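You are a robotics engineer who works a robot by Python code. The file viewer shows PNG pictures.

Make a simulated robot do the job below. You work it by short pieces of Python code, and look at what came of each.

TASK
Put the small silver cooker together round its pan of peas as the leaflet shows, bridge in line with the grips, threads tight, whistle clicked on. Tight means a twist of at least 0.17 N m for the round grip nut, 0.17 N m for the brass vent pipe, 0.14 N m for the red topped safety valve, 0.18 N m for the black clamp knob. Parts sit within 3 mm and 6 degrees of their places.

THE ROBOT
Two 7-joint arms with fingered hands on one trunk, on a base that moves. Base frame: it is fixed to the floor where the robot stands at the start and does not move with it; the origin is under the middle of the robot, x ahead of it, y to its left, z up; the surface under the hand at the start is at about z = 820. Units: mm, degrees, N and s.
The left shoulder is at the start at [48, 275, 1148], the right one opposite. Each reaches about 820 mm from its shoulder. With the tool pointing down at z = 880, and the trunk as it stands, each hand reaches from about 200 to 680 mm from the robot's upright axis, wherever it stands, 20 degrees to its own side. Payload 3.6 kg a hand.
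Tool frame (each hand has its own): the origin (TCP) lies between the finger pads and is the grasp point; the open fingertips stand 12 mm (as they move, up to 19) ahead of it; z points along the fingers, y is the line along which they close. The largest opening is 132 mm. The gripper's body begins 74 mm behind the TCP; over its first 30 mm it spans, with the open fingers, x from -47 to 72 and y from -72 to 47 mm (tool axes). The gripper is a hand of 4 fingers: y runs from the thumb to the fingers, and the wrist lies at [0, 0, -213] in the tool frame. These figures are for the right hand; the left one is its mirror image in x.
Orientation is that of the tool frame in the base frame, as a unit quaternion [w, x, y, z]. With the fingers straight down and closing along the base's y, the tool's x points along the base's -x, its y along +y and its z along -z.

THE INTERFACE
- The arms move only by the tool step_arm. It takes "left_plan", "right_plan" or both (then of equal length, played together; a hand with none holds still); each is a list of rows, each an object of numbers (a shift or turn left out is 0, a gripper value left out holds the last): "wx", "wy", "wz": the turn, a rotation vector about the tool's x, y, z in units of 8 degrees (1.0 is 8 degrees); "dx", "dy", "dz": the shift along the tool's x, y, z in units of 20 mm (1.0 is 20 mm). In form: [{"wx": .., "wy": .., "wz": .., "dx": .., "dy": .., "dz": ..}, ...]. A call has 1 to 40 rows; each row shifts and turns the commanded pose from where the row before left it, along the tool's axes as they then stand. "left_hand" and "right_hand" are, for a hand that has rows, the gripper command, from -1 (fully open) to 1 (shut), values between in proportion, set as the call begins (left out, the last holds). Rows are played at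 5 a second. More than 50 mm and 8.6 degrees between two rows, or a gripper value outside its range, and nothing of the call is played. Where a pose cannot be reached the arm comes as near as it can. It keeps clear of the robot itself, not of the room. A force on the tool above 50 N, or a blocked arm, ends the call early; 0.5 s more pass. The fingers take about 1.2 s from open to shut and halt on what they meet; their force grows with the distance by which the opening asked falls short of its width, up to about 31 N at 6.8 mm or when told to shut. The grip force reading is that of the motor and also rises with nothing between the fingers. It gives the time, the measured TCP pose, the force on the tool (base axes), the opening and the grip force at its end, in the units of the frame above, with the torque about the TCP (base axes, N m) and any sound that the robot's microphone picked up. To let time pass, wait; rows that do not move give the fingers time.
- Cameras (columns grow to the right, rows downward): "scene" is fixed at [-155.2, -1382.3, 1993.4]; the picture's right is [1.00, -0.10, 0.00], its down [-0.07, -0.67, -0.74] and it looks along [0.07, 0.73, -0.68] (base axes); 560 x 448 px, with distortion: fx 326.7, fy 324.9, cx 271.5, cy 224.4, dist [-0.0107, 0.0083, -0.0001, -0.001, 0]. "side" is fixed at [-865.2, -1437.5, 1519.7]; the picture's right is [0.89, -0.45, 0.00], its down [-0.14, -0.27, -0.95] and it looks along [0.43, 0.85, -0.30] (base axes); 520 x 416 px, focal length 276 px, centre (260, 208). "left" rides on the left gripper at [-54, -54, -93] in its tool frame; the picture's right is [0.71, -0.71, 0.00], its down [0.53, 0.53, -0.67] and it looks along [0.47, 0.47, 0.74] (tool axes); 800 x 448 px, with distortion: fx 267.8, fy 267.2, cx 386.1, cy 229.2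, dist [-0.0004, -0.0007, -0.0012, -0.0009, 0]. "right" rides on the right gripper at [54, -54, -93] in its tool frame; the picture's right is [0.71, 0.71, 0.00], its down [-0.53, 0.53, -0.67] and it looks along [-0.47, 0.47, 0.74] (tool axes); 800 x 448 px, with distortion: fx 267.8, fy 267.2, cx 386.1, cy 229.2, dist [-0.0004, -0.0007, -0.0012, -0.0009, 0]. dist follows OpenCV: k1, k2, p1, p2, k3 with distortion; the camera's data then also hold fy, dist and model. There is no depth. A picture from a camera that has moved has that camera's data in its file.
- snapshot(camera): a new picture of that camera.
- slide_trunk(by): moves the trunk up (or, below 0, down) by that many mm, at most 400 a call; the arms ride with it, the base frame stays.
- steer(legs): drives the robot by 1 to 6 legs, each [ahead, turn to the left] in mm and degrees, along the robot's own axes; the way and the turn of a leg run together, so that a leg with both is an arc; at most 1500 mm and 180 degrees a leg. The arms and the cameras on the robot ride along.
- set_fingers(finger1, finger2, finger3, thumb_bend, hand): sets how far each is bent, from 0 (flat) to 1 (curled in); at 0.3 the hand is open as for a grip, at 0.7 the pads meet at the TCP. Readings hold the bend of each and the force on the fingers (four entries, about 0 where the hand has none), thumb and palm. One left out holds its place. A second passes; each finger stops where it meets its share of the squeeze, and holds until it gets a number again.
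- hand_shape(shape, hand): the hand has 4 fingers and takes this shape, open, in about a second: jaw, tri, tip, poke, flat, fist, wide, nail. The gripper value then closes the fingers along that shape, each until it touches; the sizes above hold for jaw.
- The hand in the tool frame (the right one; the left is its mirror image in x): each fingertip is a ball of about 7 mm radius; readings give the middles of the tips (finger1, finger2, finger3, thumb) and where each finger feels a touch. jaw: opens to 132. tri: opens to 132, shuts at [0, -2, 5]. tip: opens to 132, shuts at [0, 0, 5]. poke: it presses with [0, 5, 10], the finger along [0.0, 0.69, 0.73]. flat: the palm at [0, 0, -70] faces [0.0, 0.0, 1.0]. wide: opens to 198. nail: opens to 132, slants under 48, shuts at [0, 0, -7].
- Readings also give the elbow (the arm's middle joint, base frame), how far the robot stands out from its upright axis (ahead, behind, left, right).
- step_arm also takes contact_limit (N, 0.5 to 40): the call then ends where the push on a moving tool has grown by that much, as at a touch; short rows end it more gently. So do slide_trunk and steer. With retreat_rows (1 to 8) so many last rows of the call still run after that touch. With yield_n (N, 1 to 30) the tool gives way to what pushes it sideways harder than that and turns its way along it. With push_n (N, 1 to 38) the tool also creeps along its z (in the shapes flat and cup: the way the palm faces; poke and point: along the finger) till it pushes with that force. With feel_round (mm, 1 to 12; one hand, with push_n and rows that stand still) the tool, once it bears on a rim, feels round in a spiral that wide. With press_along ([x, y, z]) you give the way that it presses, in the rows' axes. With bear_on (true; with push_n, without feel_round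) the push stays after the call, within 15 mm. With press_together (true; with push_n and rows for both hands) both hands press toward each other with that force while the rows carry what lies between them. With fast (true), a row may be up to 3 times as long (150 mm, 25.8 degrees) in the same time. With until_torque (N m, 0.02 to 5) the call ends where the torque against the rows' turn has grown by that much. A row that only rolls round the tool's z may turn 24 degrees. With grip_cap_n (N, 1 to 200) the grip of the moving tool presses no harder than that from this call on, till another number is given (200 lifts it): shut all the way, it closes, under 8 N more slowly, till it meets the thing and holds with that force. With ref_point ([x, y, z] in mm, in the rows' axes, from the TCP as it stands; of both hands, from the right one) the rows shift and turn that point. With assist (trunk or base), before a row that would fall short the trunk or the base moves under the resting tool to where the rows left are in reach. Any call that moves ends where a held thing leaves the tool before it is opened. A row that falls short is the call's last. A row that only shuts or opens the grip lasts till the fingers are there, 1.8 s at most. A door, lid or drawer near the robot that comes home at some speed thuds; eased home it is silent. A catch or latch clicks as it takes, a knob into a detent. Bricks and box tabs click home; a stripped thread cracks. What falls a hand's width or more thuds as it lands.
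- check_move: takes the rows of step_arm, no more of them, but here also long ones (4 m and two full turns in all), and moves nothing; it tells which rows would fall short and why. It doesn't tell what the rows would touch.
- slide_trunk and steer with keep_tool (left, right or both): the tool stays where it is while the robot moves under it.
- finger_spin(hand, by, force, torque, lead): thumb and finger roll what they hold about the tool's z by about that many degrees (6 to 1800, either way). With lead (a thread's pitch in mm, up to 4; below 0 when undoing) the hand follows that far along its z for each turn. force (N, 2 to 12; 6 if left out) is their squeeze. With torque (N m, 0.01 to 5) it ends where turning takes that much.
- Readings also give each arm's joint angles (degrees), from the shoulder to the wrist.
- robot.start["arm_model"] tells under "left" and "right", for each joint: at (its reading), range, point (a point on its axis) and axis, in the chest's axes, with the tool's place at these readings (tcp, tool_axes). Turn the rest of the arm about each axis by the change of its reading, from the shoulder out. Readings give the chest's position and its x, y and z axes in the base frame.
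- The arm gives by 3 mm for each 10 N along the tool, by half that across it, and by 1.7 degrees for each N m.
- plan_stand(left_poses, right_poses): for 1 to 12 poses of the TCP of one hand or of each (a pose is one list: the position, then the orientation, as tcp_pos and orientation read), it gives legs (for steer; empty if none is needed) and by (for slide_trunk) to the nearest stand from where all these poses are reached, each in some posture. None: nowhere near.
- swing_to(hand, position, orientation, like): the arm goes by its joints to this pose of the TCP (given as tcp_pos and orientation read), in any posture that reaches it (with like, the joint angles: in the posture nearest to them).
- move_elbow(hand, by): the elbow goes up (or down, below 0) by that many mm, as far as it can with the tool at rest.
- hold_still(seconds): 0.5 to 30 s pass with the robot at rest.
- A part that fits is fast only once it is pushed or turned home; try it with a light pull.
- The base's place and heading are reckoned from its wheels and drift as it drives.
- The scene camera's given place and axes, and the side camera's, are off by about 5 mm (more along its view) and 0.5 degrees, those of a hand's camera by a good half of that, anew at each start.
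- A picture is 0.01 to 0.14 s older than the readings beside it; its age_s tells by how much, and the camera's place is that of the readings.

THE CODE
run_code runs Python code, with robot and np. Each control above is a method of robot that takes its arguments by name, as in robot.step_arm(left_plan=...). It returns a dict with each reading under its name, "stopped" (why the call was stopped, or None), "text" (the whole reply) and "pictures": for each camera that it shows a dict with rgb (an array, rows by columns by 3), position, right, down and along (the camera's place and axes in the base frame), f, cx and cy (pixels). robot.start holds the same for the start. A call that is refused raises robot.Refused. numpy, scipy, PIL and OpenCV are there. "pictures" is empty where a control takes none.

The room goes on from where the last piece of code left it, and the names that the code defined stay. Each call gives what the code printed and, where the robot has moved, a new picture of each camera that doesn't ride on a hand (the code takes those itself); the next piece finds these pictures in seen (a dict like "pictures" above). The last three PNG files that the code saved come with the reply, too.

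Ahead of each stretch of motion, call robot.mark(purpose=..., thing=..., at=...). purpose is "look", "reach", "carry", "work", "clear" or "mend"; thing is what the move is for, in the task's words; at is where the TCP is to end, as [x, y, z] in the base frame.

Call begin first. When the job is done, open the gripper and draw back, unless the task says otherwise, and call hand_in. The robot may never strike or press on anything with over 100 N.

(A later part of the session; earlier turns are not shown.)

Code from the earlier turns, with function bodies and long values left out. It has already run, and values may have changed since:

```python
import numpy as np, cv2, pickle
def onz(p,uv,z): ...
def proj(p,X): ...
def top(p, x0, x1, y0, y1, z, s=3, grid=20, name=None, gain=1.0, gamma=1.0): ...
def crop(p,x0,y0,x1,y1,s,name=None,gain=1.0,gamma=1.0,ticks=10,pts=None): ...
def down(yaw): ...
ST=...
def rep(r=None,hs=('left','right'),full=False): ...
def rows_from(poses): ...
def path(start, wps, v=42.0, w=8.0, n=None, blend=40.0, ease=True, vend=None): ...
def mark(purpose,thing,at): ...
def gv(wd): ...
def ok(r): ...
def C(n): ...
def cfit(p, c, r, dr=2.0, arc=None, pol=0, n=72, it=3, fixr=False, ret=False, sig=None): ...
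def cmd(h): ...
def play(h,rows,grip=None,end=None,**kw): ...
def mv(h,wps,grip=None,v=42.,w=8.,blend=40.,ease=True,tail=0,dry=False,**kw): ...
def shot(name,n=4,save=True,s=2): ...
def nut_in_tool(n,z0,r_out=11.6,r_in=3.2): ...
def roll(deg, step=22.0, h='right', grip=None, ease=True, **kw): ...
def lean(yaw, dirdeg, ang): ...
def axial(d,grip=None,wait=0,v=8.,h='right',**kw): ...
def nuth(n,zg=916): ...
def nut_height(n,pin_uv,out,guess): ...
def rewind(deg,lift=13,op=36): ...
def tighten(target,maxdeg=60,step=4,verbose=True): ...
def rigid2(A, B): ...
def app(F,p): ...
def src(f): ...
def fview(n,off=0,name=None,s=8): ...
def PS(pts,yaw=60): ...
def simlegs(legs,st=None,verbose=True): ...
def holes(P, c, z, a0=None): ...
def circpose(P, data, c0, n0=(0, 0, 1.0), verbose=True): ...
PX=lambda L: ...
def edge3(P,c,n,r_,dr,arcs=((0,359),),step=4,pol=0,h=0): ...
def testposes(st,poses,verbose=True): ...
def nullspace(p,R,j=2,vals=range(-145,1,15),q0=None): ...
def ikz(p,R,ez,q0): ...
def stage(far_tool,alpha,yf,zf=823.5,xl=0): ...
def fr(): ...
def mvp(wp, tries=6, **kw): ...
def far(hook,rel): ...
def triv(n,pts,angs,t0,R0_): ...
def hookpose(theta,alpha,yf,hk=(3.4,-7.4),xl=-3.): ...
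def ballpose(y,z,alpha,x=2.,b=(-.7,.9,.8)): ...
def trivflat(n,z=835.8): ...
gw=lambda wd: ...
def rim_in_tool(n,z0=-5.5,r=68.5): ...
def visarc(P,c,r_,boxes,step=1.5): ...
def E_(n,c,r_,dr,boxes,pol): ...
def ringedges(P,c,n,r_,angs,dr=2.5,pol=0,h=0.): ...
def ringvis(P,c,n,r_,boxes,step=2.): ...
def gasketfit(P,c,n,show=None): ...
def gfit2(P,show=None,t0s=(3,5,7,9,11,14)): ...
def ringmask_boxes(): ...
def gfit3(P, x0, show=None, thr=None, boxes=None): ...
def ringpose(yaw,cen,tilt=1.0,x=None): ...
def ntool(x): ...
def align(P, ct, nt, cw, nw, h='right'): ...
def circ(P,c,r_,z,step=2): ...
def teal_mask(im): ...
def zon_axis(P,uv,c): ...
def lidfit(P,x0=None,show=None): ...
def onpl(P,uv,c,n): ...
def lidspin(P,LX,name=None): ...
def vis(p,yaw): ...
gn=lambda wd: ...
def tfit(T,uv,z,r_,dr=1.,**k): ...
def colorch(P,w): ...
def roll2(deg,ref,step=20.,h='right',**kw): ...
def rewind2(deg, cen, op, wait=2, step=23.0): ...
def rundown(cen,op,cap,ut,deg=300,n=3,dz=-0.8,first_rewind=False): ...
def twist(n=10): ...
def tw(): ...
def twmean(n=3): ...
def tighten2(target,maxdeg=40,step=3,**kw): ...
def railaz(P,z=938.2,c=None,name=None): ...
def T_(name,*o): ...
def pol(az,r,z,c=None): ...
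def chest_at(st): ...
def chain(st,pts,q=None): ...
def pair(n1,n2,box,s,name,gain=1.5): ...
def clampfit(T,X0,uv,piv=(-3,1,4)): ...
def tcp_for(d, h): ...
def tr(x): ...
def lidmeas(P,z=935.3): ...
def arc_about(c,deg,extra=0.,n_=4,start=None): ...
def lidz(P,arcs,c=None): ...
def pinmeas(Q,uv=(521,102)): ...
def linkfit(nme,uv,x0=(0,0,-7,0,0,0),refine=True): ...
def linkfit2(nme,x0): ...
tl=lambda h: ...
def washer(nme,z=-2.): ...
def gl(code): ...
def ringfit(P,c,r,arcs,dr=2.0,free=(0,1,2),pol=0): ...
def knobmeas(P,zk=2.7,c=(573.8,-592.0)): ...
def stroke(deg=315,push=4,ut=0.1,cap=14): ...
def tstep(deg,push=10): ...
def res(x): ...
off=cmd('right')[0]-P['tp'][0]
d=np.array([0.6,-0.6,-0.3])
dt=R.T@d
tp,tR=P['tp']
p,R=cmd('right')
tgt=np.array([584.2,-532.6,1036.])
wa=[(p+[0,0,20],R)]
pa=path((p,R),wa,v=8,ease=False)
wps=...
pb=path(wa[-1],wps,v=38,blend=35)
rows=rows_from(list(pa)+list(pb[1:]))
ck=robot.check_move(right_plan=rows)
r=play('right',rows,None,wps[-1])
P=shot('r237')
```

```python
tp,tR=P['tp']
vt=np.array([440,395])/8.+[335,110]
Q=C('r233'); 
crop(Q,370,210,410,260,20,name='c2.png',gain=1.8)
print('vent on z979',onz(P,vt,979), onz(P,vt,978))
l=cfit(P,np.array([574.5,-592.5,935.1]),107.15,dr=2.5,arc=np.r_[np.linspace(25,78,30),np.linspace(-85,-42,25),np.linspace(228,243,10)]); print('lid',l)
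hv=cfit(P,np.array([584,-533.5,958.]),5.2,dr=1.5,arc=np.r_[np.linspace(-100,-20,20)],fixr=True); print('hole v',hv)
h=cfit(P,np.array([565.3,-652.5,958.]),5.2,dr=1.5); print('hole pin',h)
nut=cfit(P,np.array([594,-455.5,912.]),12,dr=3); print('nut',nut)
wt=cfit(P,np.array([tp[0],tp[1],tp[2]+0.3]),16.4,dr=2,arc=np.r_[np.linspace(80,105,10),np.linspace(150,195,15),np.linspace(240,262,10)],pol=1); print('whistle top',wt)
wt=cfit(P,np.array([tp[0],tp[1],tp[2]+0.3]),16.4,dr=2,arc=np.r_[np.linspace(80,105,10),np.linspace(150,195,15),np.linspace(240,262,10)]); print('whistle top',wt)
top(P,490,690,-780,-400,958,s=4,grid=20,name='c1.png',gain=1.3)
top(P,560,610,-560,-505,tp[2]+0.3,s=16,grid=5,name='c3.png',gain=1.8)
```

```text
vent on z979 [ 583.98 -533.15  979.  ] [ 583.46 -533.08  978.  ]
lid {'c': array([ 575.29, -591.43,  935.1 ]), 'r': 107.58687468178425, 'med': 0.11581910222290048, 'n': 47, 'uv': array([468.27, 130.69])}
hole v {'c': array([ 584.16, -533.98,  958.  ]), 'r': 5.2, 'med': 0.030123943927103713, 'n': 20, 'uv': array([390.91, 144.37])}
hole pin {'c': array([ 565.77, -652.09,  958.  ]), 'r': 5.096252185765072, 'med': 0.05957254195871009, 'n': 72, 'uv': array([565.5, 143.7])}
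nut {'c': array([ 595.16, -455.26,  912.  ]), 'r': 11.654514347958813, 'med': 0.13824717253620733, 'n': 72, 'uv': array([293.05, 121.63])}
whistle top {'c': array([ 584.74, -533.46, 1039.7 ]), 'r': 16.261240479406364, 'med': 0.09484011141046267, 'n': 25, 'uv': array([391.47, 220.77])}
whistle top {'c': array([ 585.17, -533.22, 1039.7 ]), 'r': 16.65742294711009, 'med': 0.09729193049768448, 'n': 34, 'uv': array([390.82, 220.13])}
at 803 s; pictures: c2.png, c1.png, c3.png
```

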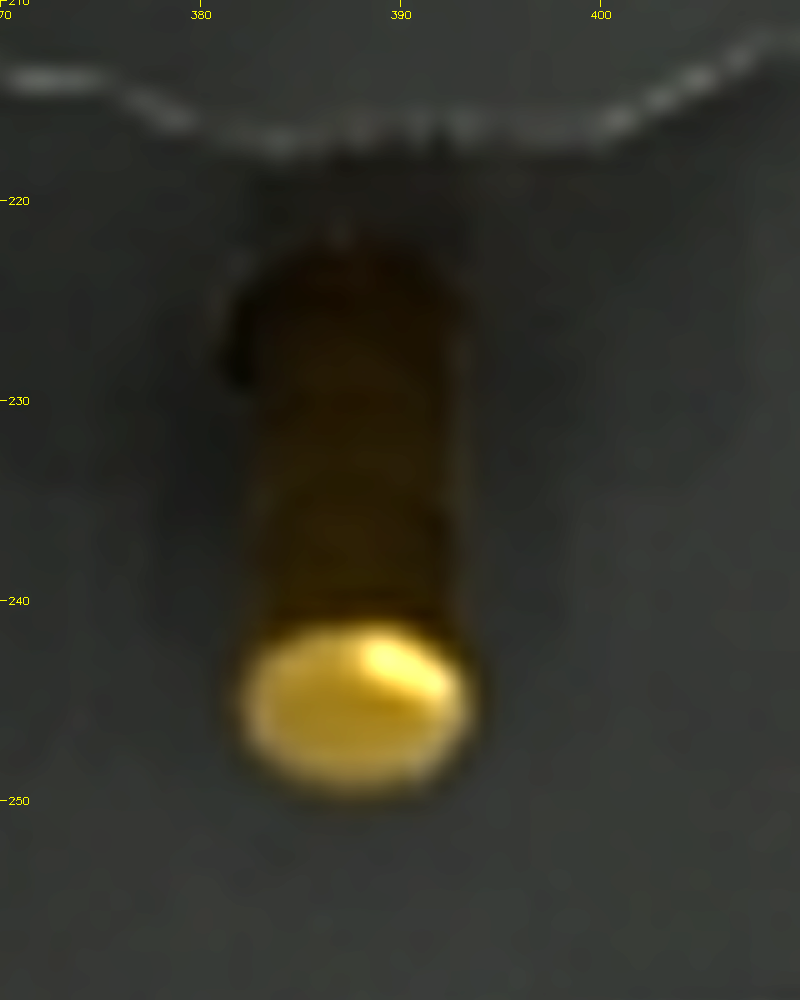

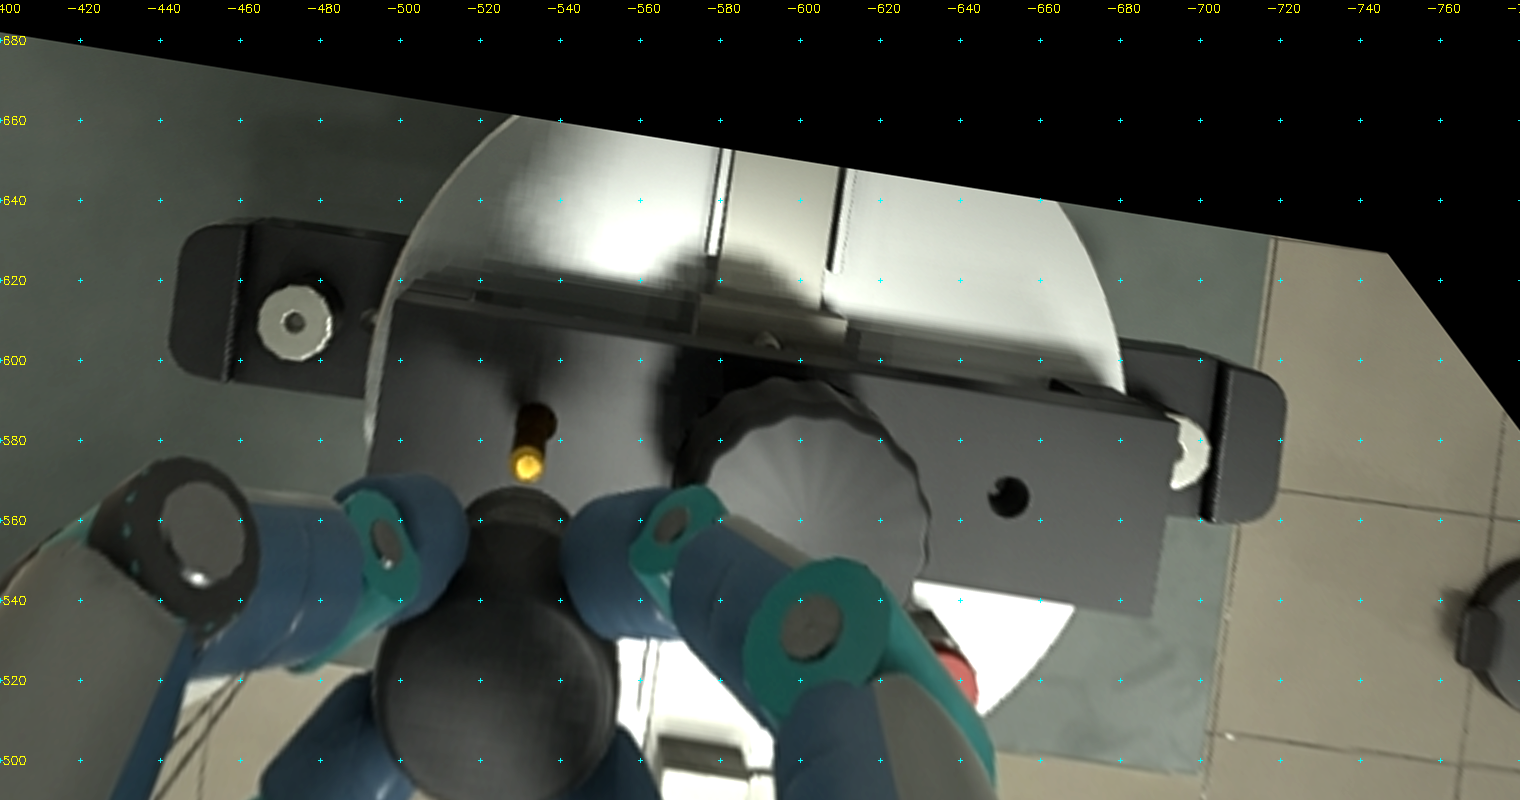

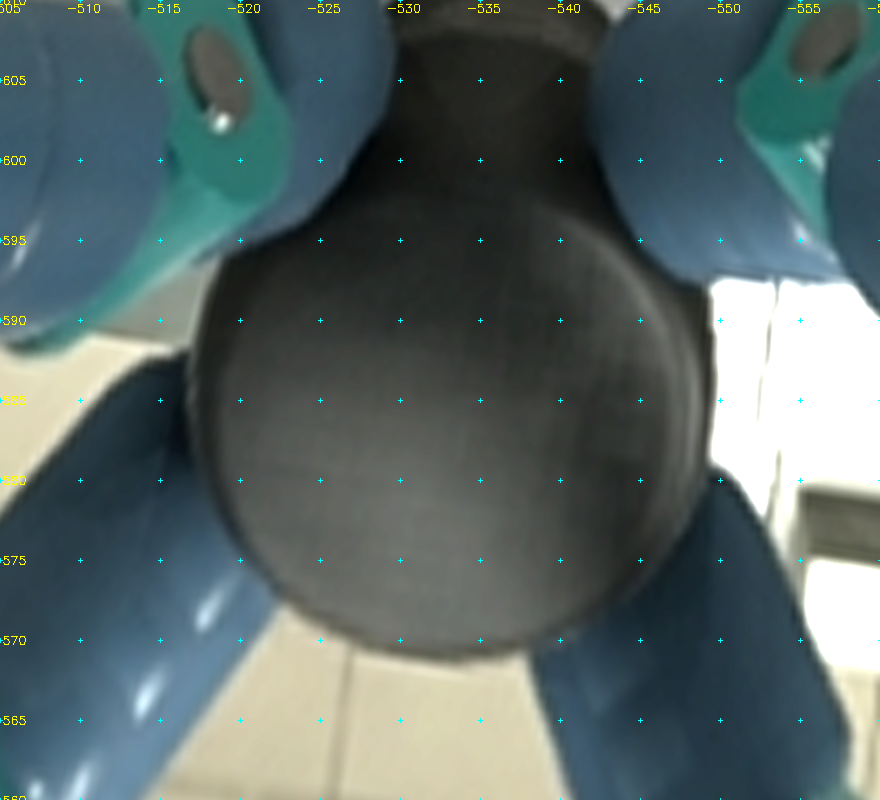

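```python
p,R=cmd('right')
mark('carry','whistle',[584.9,-532,1013])
r=mv('right',[(p+[-1.0,0.1,-26.5],R)],v=9,contact_limit=4); rep(r,'right')
P=shot('r238'); tp,tR=P['tp']; print(tp)
def whmeas(P):
    tp,tR=P['tp']
    h=cfit(P,np.array([565.6,-652.2,958.]),5.2,dr=2)['c']; nut=cfit(P,np.array([595,-455.3,912.]),11.7,dr=2.5)['c']
    w=cfit(P,np.array([tp[0]-.8,tp[1]-1,tp[2]+0.3]),16.6,dr=1.5,arc=np.r_[np.linspace(80,105,10),np.linspace(150,195,15),np.linspace(240,262,10)])
    print('hole',h,'nut',nut,'whistle',w['c'],w['r'])
    d=((h-[565.77,-652.09,958])+(nut-[595.16,-455.26,912]))/2
    print('vent est',np.array([584.1,-533.0])+d[:2])
whmeas(P)
crop(P,335,130,445,260,8,name='c1.png',gain=1.8,gamma=0.8)
```

```text
-> off target by [ 1.2  1.5 -0.5] [-0.05  0.15 -0.3 ]
stopped: None t 805.0
right p [ 584.4 -531.  1013. ] yaw 126.0 z [-0.003, -0.001, -1.0] F [0.6, 0.4, -0.1] T [0.02, -0.01, -0.02] w 27.3 g 15.8 jaw ff [14.1, 14.4, 15.2, 0.1, 15.8, 0.1] q [58.1, 139.6, -83.0, 98.9, -58.6, 73.9, -39.2]
   right_touch : [[17.7, 0.2, 5.4], [-0.2, 17.9, 4.7], [-15.9, 0.2, 5.0], [0.2, -14.8, 6.2]]
   right joints allow a turn about the tool's z of : [230.0, -140.0]
[ 584.71 -531.1  1012.89]
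hole [ 565.11 -651.84  958.  ] nut [ 594.8  -454.45  912.  ] whistle [ 583.99 -532.23 1013.19] 16.64816884561039
vent est [ 583.59 -532.47]
at 805 s; pictures: scene, side, r238.png, c1.png
```

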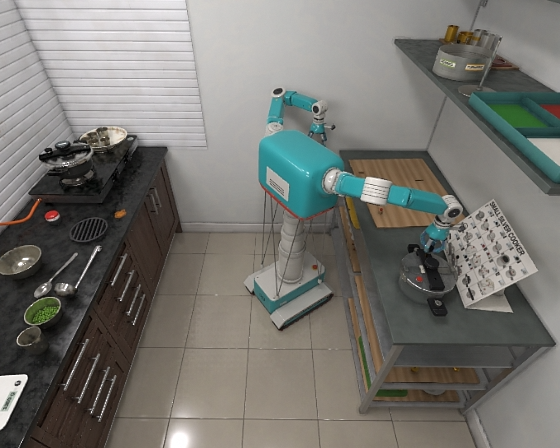

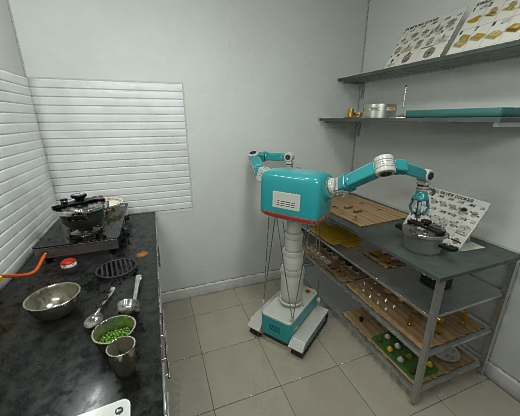

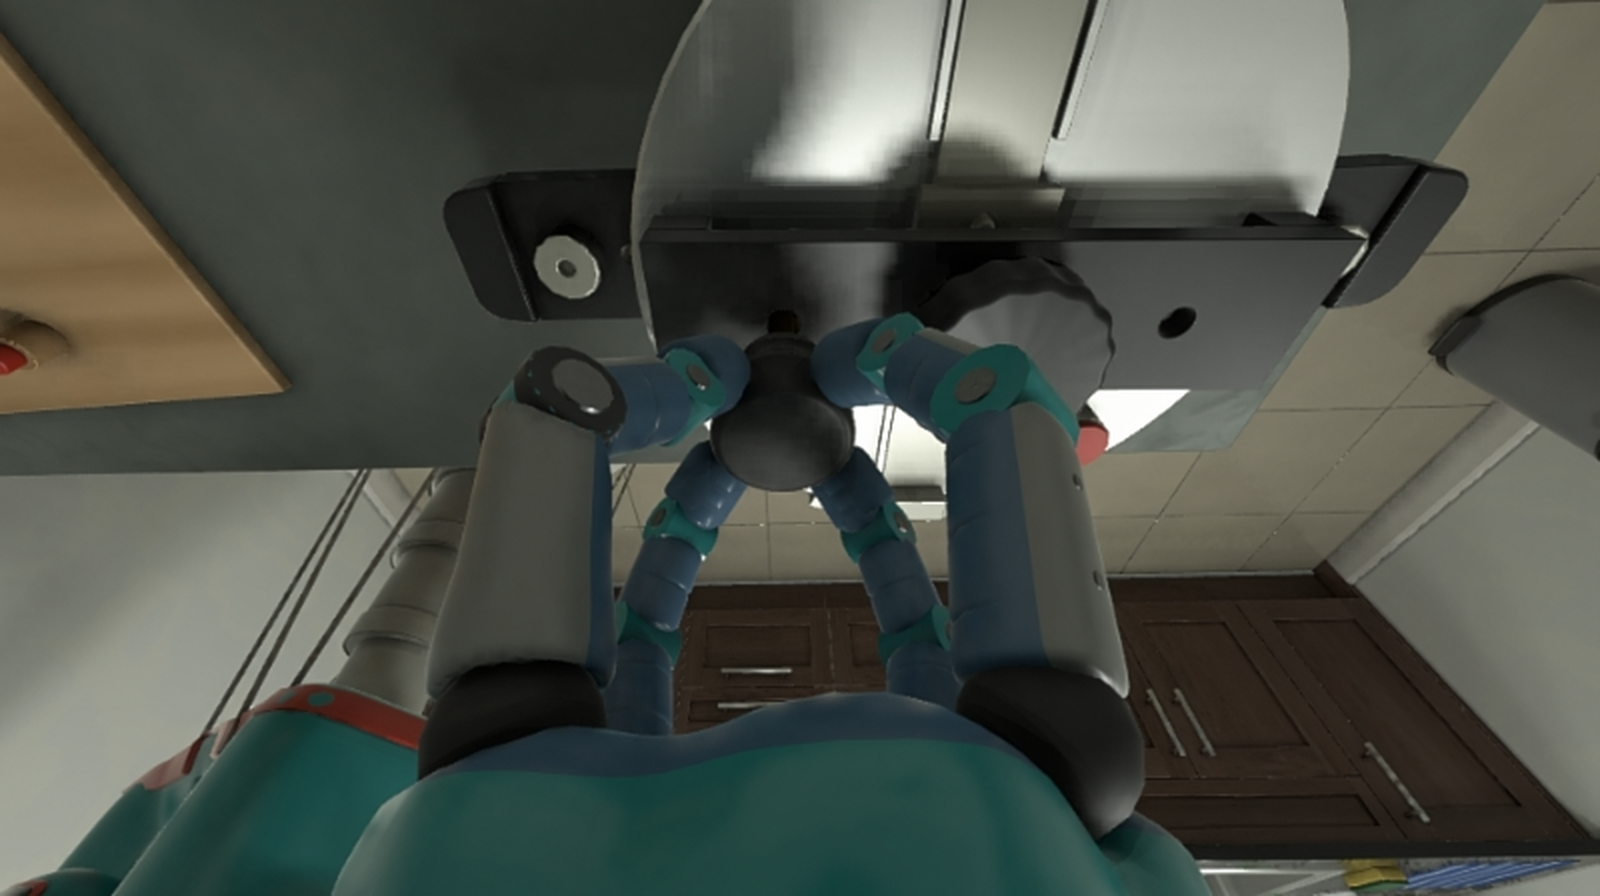

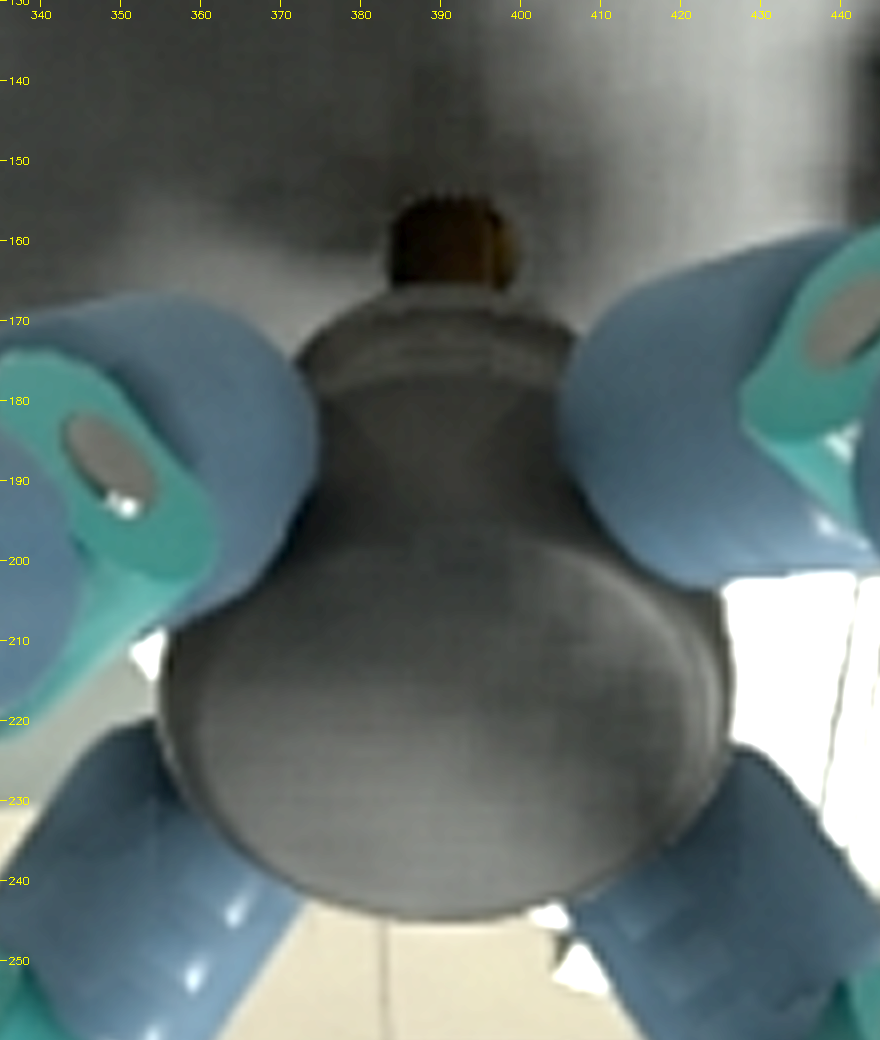

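```python
def snd(r): return [l for l in r['text'].split('\n') if 'sound' in l or 'hear' in l or 'click' in l]
p,R=cmd('right')
mark('carry','whistle',[584.3,-531.3,990])
r=mv('right',[(p+[-0.4,-0.2,-3],R),(p+[-0.4,-0.2,-26],R)],v=3,blend=2,ease=False,contact_limit=3.5); rep(r,'right'); print(snd(r))
P=shot('r239',save=False); tp,tR=P['tp']; print(tp, cmd('right')[0]); whmeas(P)
crop(P,335,130,445,260,8,name='c1.png',gain=1.8,gamma=0.8)
```

```text
-> off target by [1.8 0.5 4.9] [ 0.    0.   -0.15]
stopped: stopped in row 9 (right hand): the force on the tool changed by as much as was asked; the commanded pose now lies on the row's line, as far along as the tool got t 807.3
right p [ 584.6 -532.2  992.4] yaw 126.2 z [0.0, -0.0, -1.0] F [2.5, 2.3, -1.1] T [-0.01, -0.06, 0.02] w 27.4 g 16.5 jaw ff [14.1, 14.3, 15.0, 0.0, 16.8, 0.0] q [59.2, 138.7, -86.5, 100.0, -59.8, 70.8, -38.8]
   right_touch : [[16.7, -0.2, 5.7], [0.4, 17.5, 4.5], [-15.6, -0.4, 5.1], [-0.8, -14.5, 4.9]]
   right joints allow a turn about the tool's z of : [240.0, -140.0]
   heard : snap
   stopped in row 9 (right hand) : the force on the tool changed by as much as was asked; the commanded pose now lies on the row's line, as far along as the tool got
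['heard: snap']
[ 585.29 -532.26  991.1 ] [ 583.38 -532.67  991.83]
hole [ 566.57 -652.16  958.  ] nut [ 595.38 -455.45  912.  ] whistle [ 584.95 -533.24  991.4 ] 16.619365514606322
vent est [ 584.61 -533.13]
at 807 s; pictures: scene, side, c1.png
```

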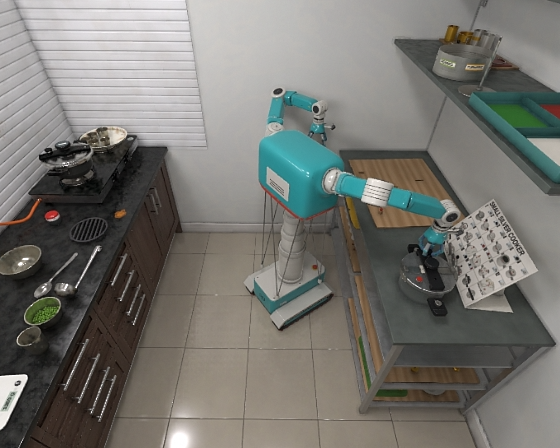

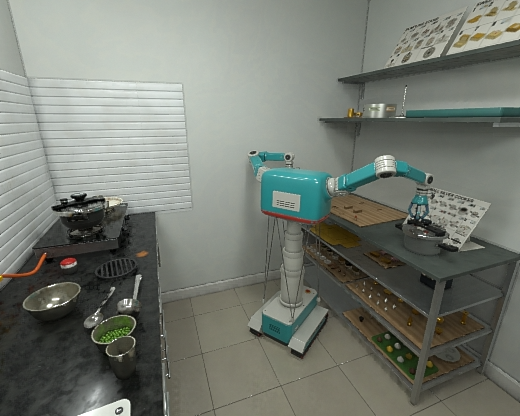

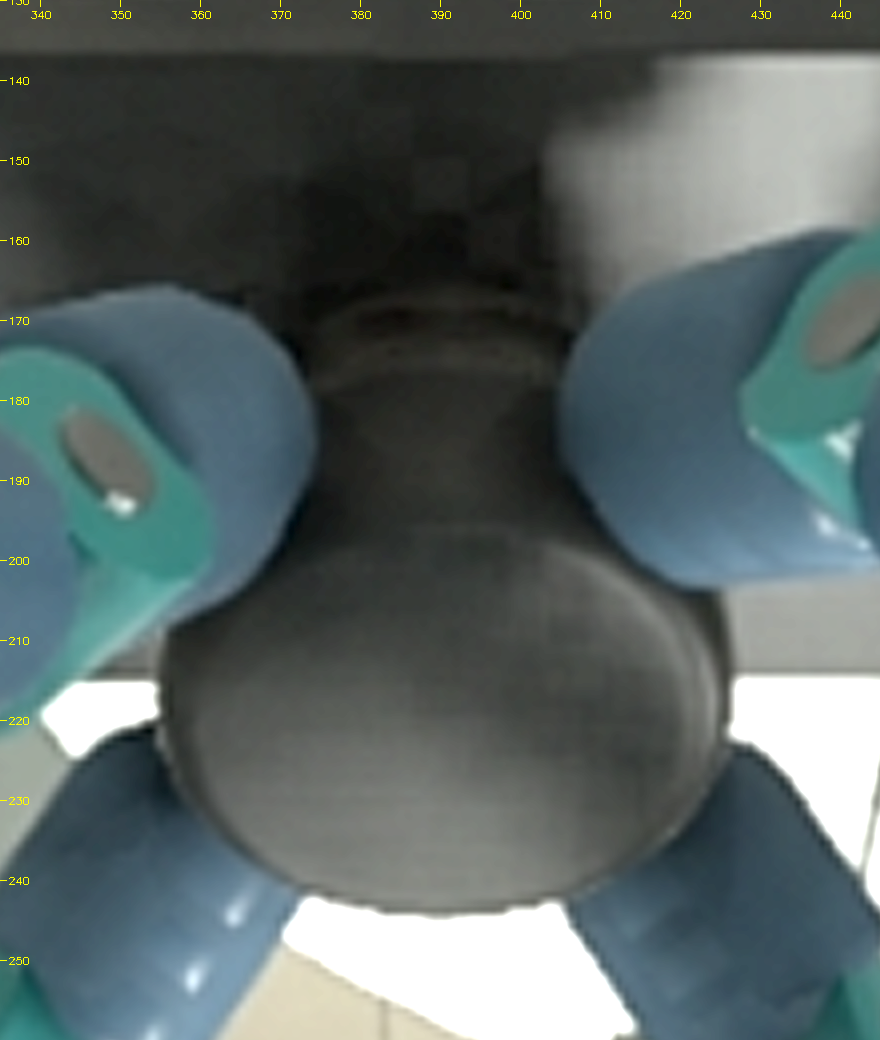

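```python
p,R=cmd('right')
mark('work','whistle',[585,-532.2,991])
r=mv('right',[(p+[0.9,0.6,-3.0],R)],v=1.5,ease=False,tail=2); rep(r,'right'); print(snd(r))
P=shot('r240',save=False); print(P['tp'][0], cmd('right')[0])
p,R=cmd('right')
r=mv('right',[(p+[0,0,3.8],R)],v=1.9,ease=False,tail=3); rep(r,'right'); print(snd(r))
P=shot('r241',save=False); print(P['tp'][0], cmd('right')[0]); whmeas(P)
```

```text
-> off target by [ 0.42 -0.03  3.27] [-0.1   0.05 -0.31]
stopped: None t 808.8
right p [ 584.7 -532.1  992.1] yaw 126.0 z [-0.001, -0.002, -1.0] F [1.5, -0.4, 5.6] T [0.03, -0.02, -0.01] w 27.1 g 15.4 jaw ff [14.6, 14.7, 15.2, 0.1, 16.1, 0.1] q [59.1, 138.5, -86.5, 100.0, -59.9, 70.7, -38.6]
   left_mean force : [-0.2, 0.13, 0.23]
   right_mean force : [0.57, -0.08, 5.47]
   right_touch : [[16.0, 0.3, 4.6], [0.8, 17.9, 5.5], [-16.8, -0.5, 4.6], [0.0, -14.5, 4.7]]
   right joints allow a turn about the tool's z of : [240.0, -140.0]
[]
[ 585.4  -532.12  990.8 ] [ 584.28 -532.07  988.83]
   -> off target by [ 0.42 -0.13 -0.13] [ 0.05  0.1  -0.31]
stopped: None t 810.3
right p [ 584.7 -532.2  992.5] yaw 126.0 z [-0.002, 0.001, -1.0] F [-1.7, 0.0, -2.5] T [0.0, 0.0, 0.0] w 28.0 g 15.8 jaw ff [13.8, 14.4, 14.5, 0.1, 13.5, 0.1] q [59.0, 138.5, -86.3, 99.9, -59.8, 71.0, -38.6]
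   left_mean force : [0.02, 0.1, -0.2]
   right_mean force : [-0.75, -0.22, -2.56]
   right_touch : [[15.7, 0.1, 5.1], [0.5, 18.2, 4.9], [-16.1, 0.3, 5.2], [0.4, -15.5, 5.2]]
   right joints allow a turn about the tool's z of : [240.0, -140.0]
[]
[ 585.41 -532.23  991.21] [ 584.28 -532.07  992.63]
hole [ 566.45 -652.12  958.  ] nut [ 595.44 -455.36  912.  ] whistle [ 585.02 -533.2   991.51] 16.62702069789194
vent est [ 584.58 -533.07]
at 810 s; pictures: scene, side
```

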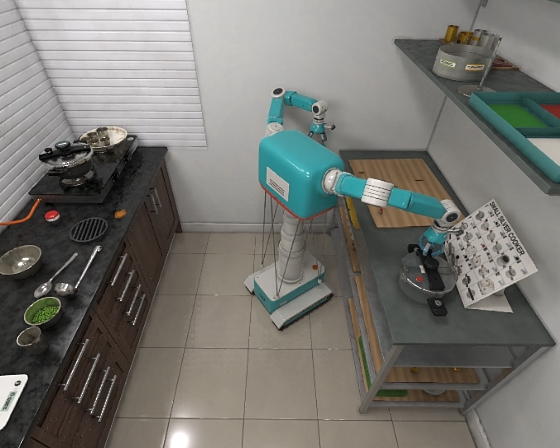

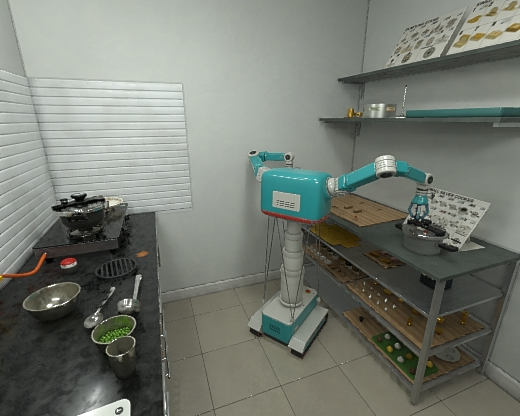

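```python
a=(C('r219'),np.array([414,1126])/7.+[325,85]); b=(C('r220'),np.array([572,1158])/7.+[320,140])
crop(C('r237'),0,135,70,190,14,name='c1.png',gain=1.6)
crop(C('r220'),375,250,430,320,14,name='c2.png',gain=2.2)
X=T_('pin top',a,b)
for nm in ['r210','r213','r209','r233','r229','r237']:
    print(nm,proj(C(nm),X))
```

```text
pin top [ 576.6 -101.3  860.8] [0.41, 0.41]
r210 [[586.26 231.74]]
r213 [[526.84 287.92]]
r209 [[387.09 346.21]]
r233 [[418.23 347.76]]
r229 [[355.34 365.94]]
r237 [[ 18.64 169.88]]
at 810 s; pictures: c1.png, c2.png
```

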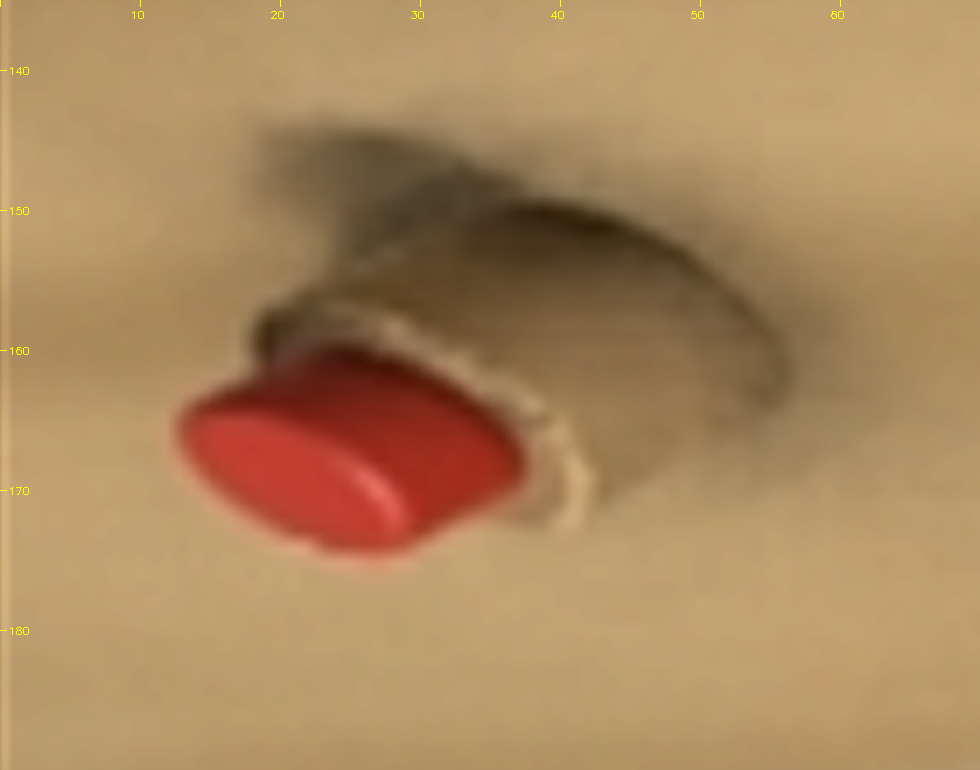

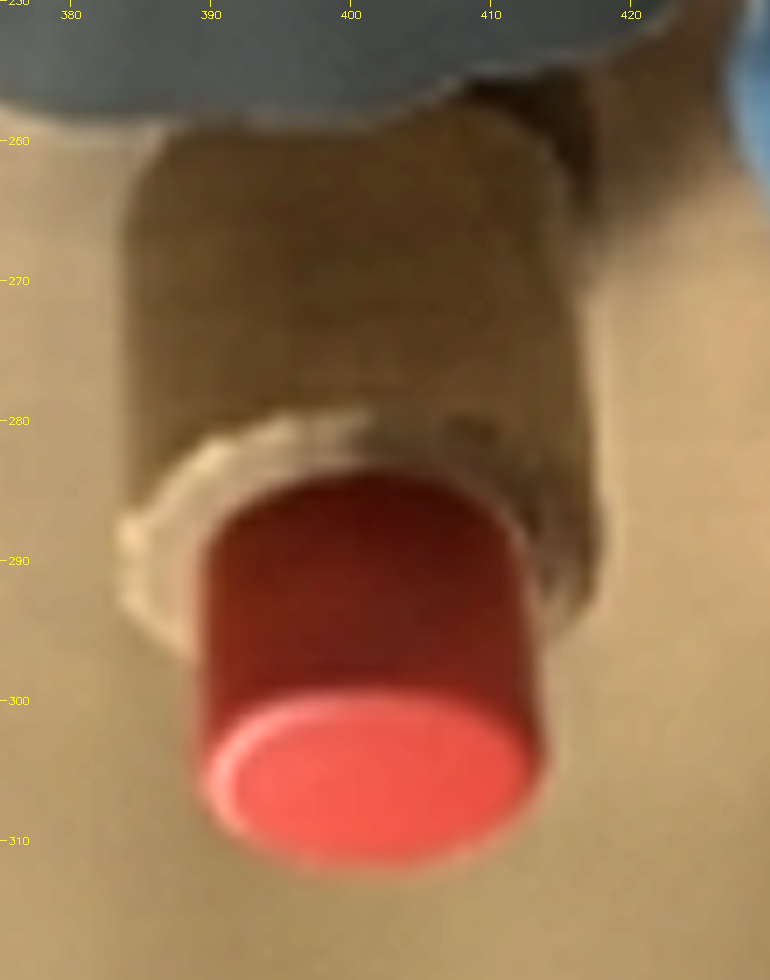

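```python
c=(C('r237'),np.array([295,480])/14.+[0,135])
X=T_('pin top',a,b,c); PT=X.copy()
Q=C('r220')
l_=onz(Q,np.array([200,780])/14.+[375,250],X[2]); r_=onz(Q,np.array([545,770])/14.+[375,250],X[2]); rad=np.linalg.norm(l_-r_)/2; print('head r',rad)
def zedge(Q,uv,c,rr):
    zs=np.arange(825,862,.05); d=[]
    for z in zs:
        Y=onz(Q,uv,z); v=Y[:2]-c[:2]; near=np.dot(v,Q['position'][:2]-c[:2])>0
        d.append(abs(np.linalg.norm(v)-rr) if near else 99)
    return zs[np.argmin(d)]
print('head bottom',zedge(Q,np.array([372,470])/14.+[375,250],X,rad), zedge(C('r219'),np.array([412,1010])/7.+[325,85],X,rad))
print('sleeve top',zedge(Q,np.array([365,410])/14.+[375,250],X,10.5),'sleeve foot',zedge(C('r219'),np.array([415,872])/7.+[325,85],X,10.5))
crop(C('r229'),40,105,90,135,20,name='c1.png',gain=1.3)
```

```text
pin top [ 576.6 -102.9  859.6] [0.42, 0.52, 0.18]
head r 7.341023548926481
head bottom 849.4999999999777 848.9499999999782
sleeve top 848.6999999999784 sleeve foot 829.0999999999963
at 810 s; pictures: c1.png
```

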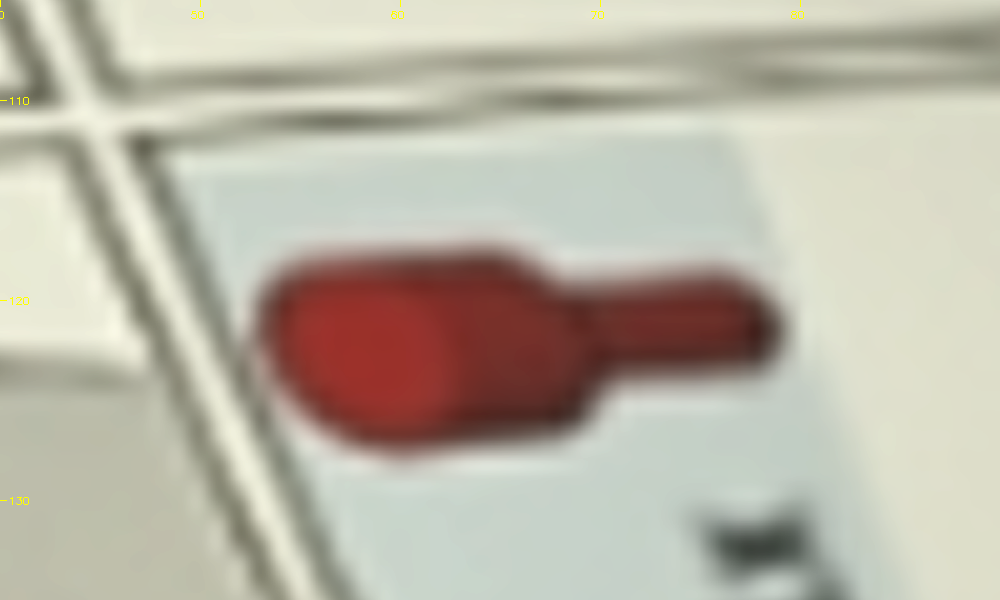

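```python
p,R=cmd('right')
mark('clear','whistle',[585,-532,1022])
pz=[(p,R),(p+[0,0,-1],R),(p+[0,0,-1],R),(p+[0,0,3],R),(p+[0,0,15],R),(p+[0,0,30],R)]
r=play('right',rows_from(pz),gv(44),pz[-1]); rep(r,'right'); print(snd(r))
P=shot('r242')
hov=np.array([576.6,-102.2,895.])
mark('reach','red pin',hov.tolist())
wps=[(np.array([603,-440,1026.]),down(126)),(np.array([606,-300,1000.]),down(126)),(hov+[4,-25,35],down(126)),(hov,down(126))]
r=mv('right',wps,grip=gv(32)); rep(r,'right')
P=shot('r243'); print(P['tp'][0])
```

```text
stopped: None t 812.6
right p [ 584.8 -532.8 1020.8] yaw 126.0 z [-0.003, -0.001, -1.0] F [-0.4, 0.5, -0.3] T [-0.02, 0.0, 0.02] w 43.9 g 0.1 jaw ff [0.0, 0.0, 0.0, 0.0, 0.0, 0.0] q [58.7, 139.9, -81.9, 98.3, -58.7, 75.8, -39.1]
   right joints allow a turn about the tool's z of : [230.0, -140.0]
[]
   -> off target by [-0.6 -1.  -0.7] [-0.05  0.15 -0.  ]
stopped: None t 815.6
right p [ 576.  -103.2  894.3] yaw 126.0 z [-0.003, -0.001, -1.0] F [0.2, 0.1, -0.3] T [0.05, 0.04, 0.0] w 31.1 g 0.0 jaw ff [0.0, 0.0, 0.1, 0.0, 0.0, 0.1] q [59.3, 78.0, -58.0, 129.9, -92.9, 86.2, 56.3]
   right joints allow a turn about the tool's z of : [110.0, -220.0]
[ 576.63 -103.22  894.09]
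at 816 s; pictures: scene, side, r242.png, r243.png
```

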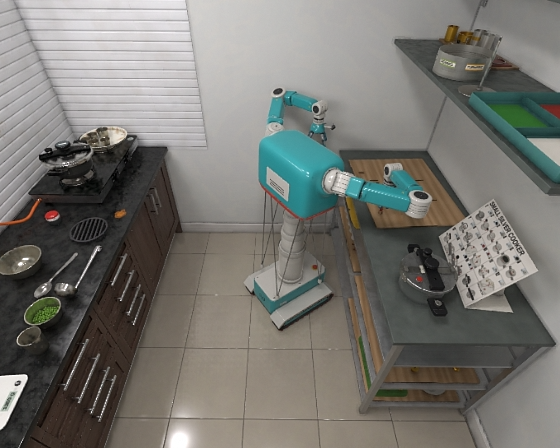

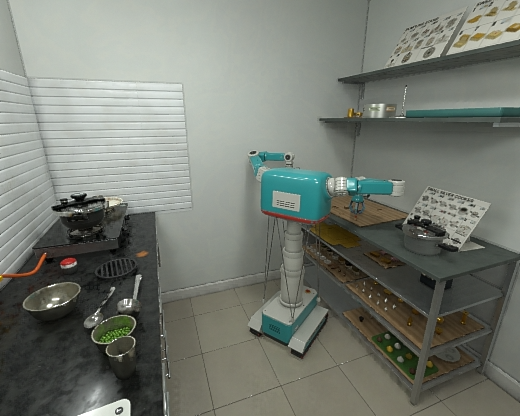

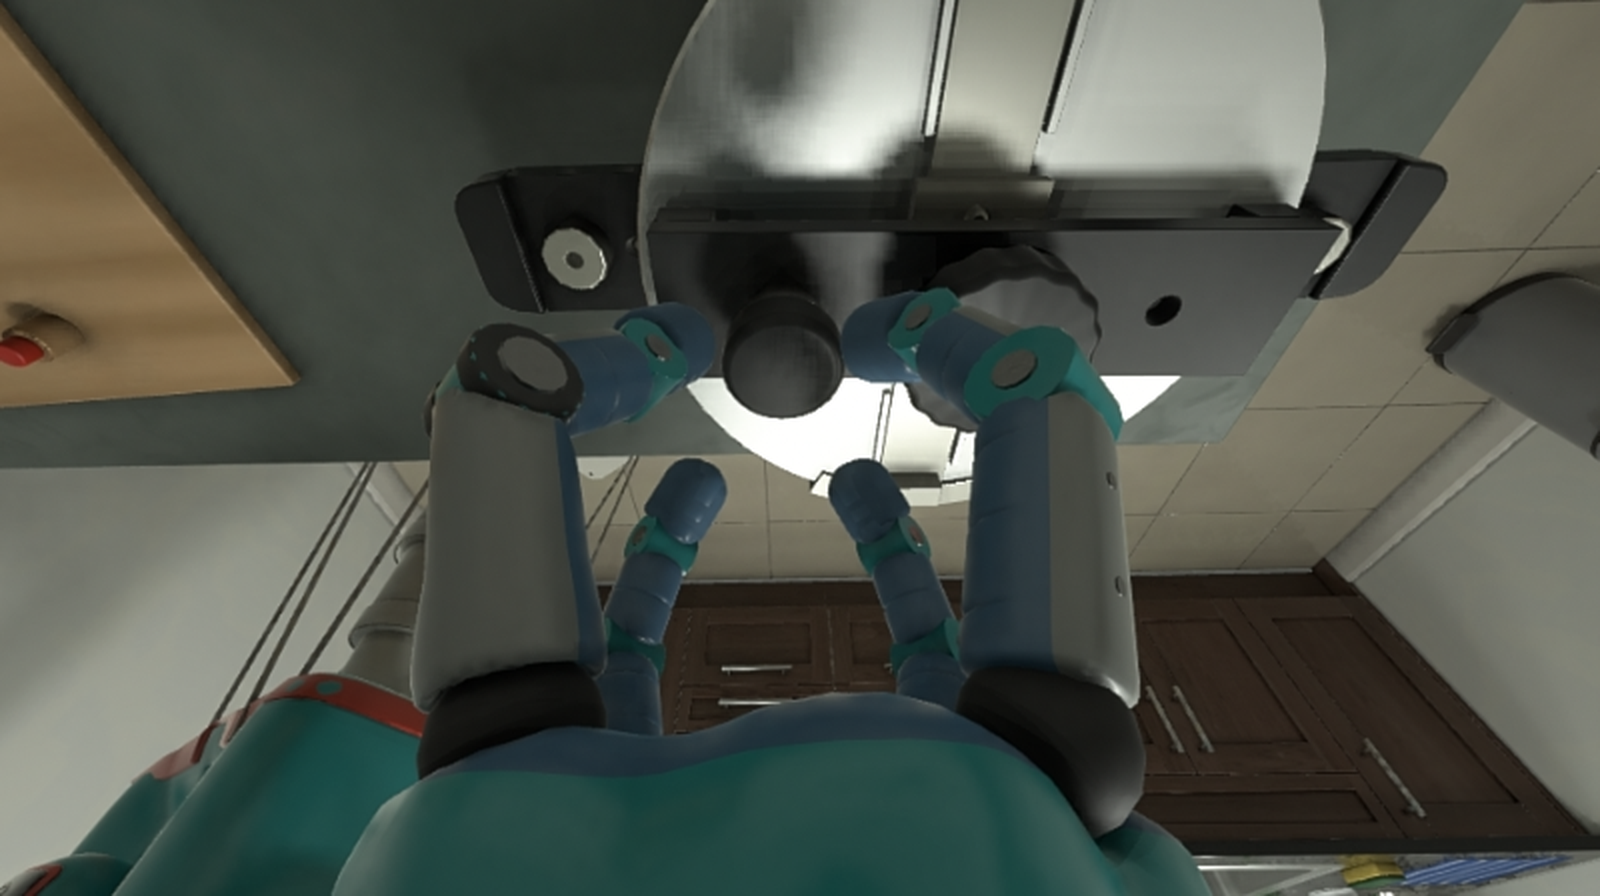

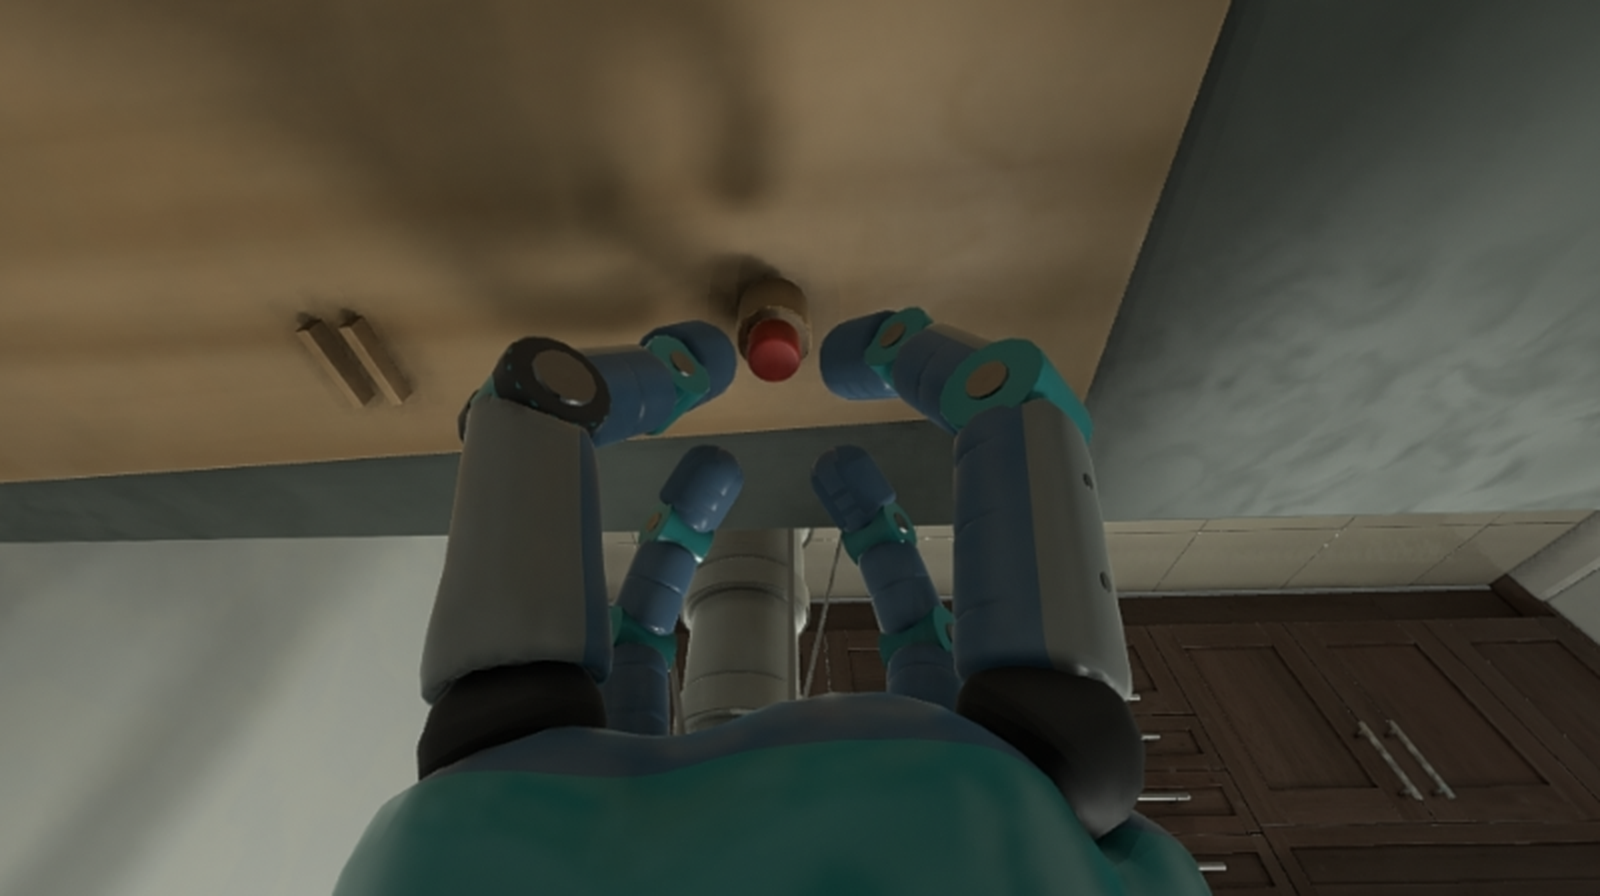

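```python
crop(P,360,130,415,200,14,name='c1.png',gain=2.2)
o=cfit(P,np.array([576.6,-102.5,860.]),7.3,dr=1.5,arc=(85,255)); print(o)
X=T_('pin top',a,b,(P,o['uv'])); PT=X.copy()
print('board z from sleeve foot', zedge(P,np.array([386.5,138.5]),X,10.5))
```

```text
{'c': array([ 576.56, -102.43,  860.  ]), 'r': 7.255724217920487, 'med': 0.05681084842233641, 'n': 72, 'uv': array([386.5 , 179.49])}
pin top [ 576.6 -102.4  860. ] [0.43, 0.43, 0.08]
board z from sleeve foot 830.3999999999951
at 816 s; pictures: c1.png
```

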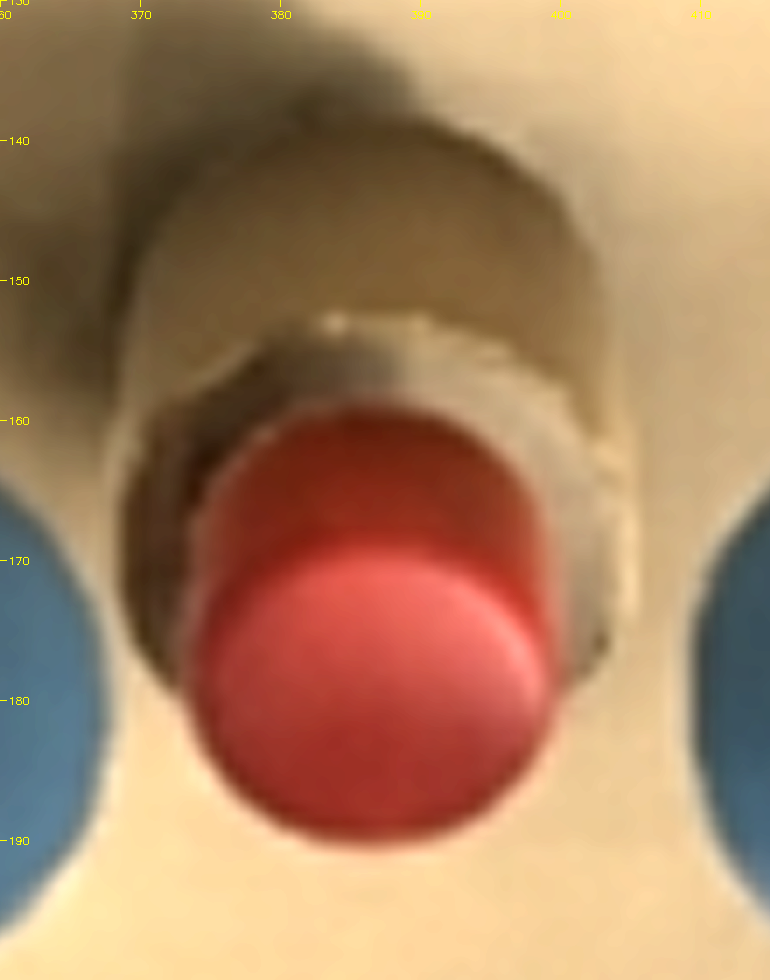

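```python
off=cmd('right')[0]-P['tp'][0]; print(off)
tgt=np.array([576.6,-102.4,861.0])
mark('reach','red pin',tgt.tolist())
r=mv('right',[(tgt+off,down(126))],grip=gv(27),v=12,contact_limit=5); rep(r,'right')
P=shot('r244',save=False); print(P['tp'][0], ST['right_fingertips'])
o=cfit(P,np.array([576.6,-102.5,860.]),7.3,dr=1.5,arc=(85,255)); print(o)
crop(P,345,160,435,250,10,name='c1.png',gain=2.2)
```

```text
[-0.03  1.02  0.91]
   -> off target by [ 0.43  0.18 -0.41] [-0.05  0.15 -0.  ]
stopped: None t 817.3
right p [ 577.  -101.2  861.5] yaw 126.0 z [-0.003, -0.001, -1.0] F [-0.4, -0.1, -0.2] T [-0.01, -0.01, 0.03] w 27.3 g 0.0 jaw ff [0.0, 0.0, 0.0, 0.0, 0.0, 0.1] q [56.0, 75.7, -60.3, 128.6, -98.1, 83.9, 56.3]
   right joints allow a turn about the tool's z of : [120.0, -230.0]
[ 576.83 -101.08  861.27] [[19.3, -0.4, 5.3], [-0.8, 19.8, 4.7], [-19.8, 0.4, 4.2], [0.0, -19.8, 4.9]]
{'c': array([ 576.66, -102.23,  860.  ]), 'r': 7.3114168914847015, 'med': 0.05525410872682279, 'n': 72, 'uv': array([390.69, 216.99])}
at 817 s; pictures: scene, side, c1.png
```

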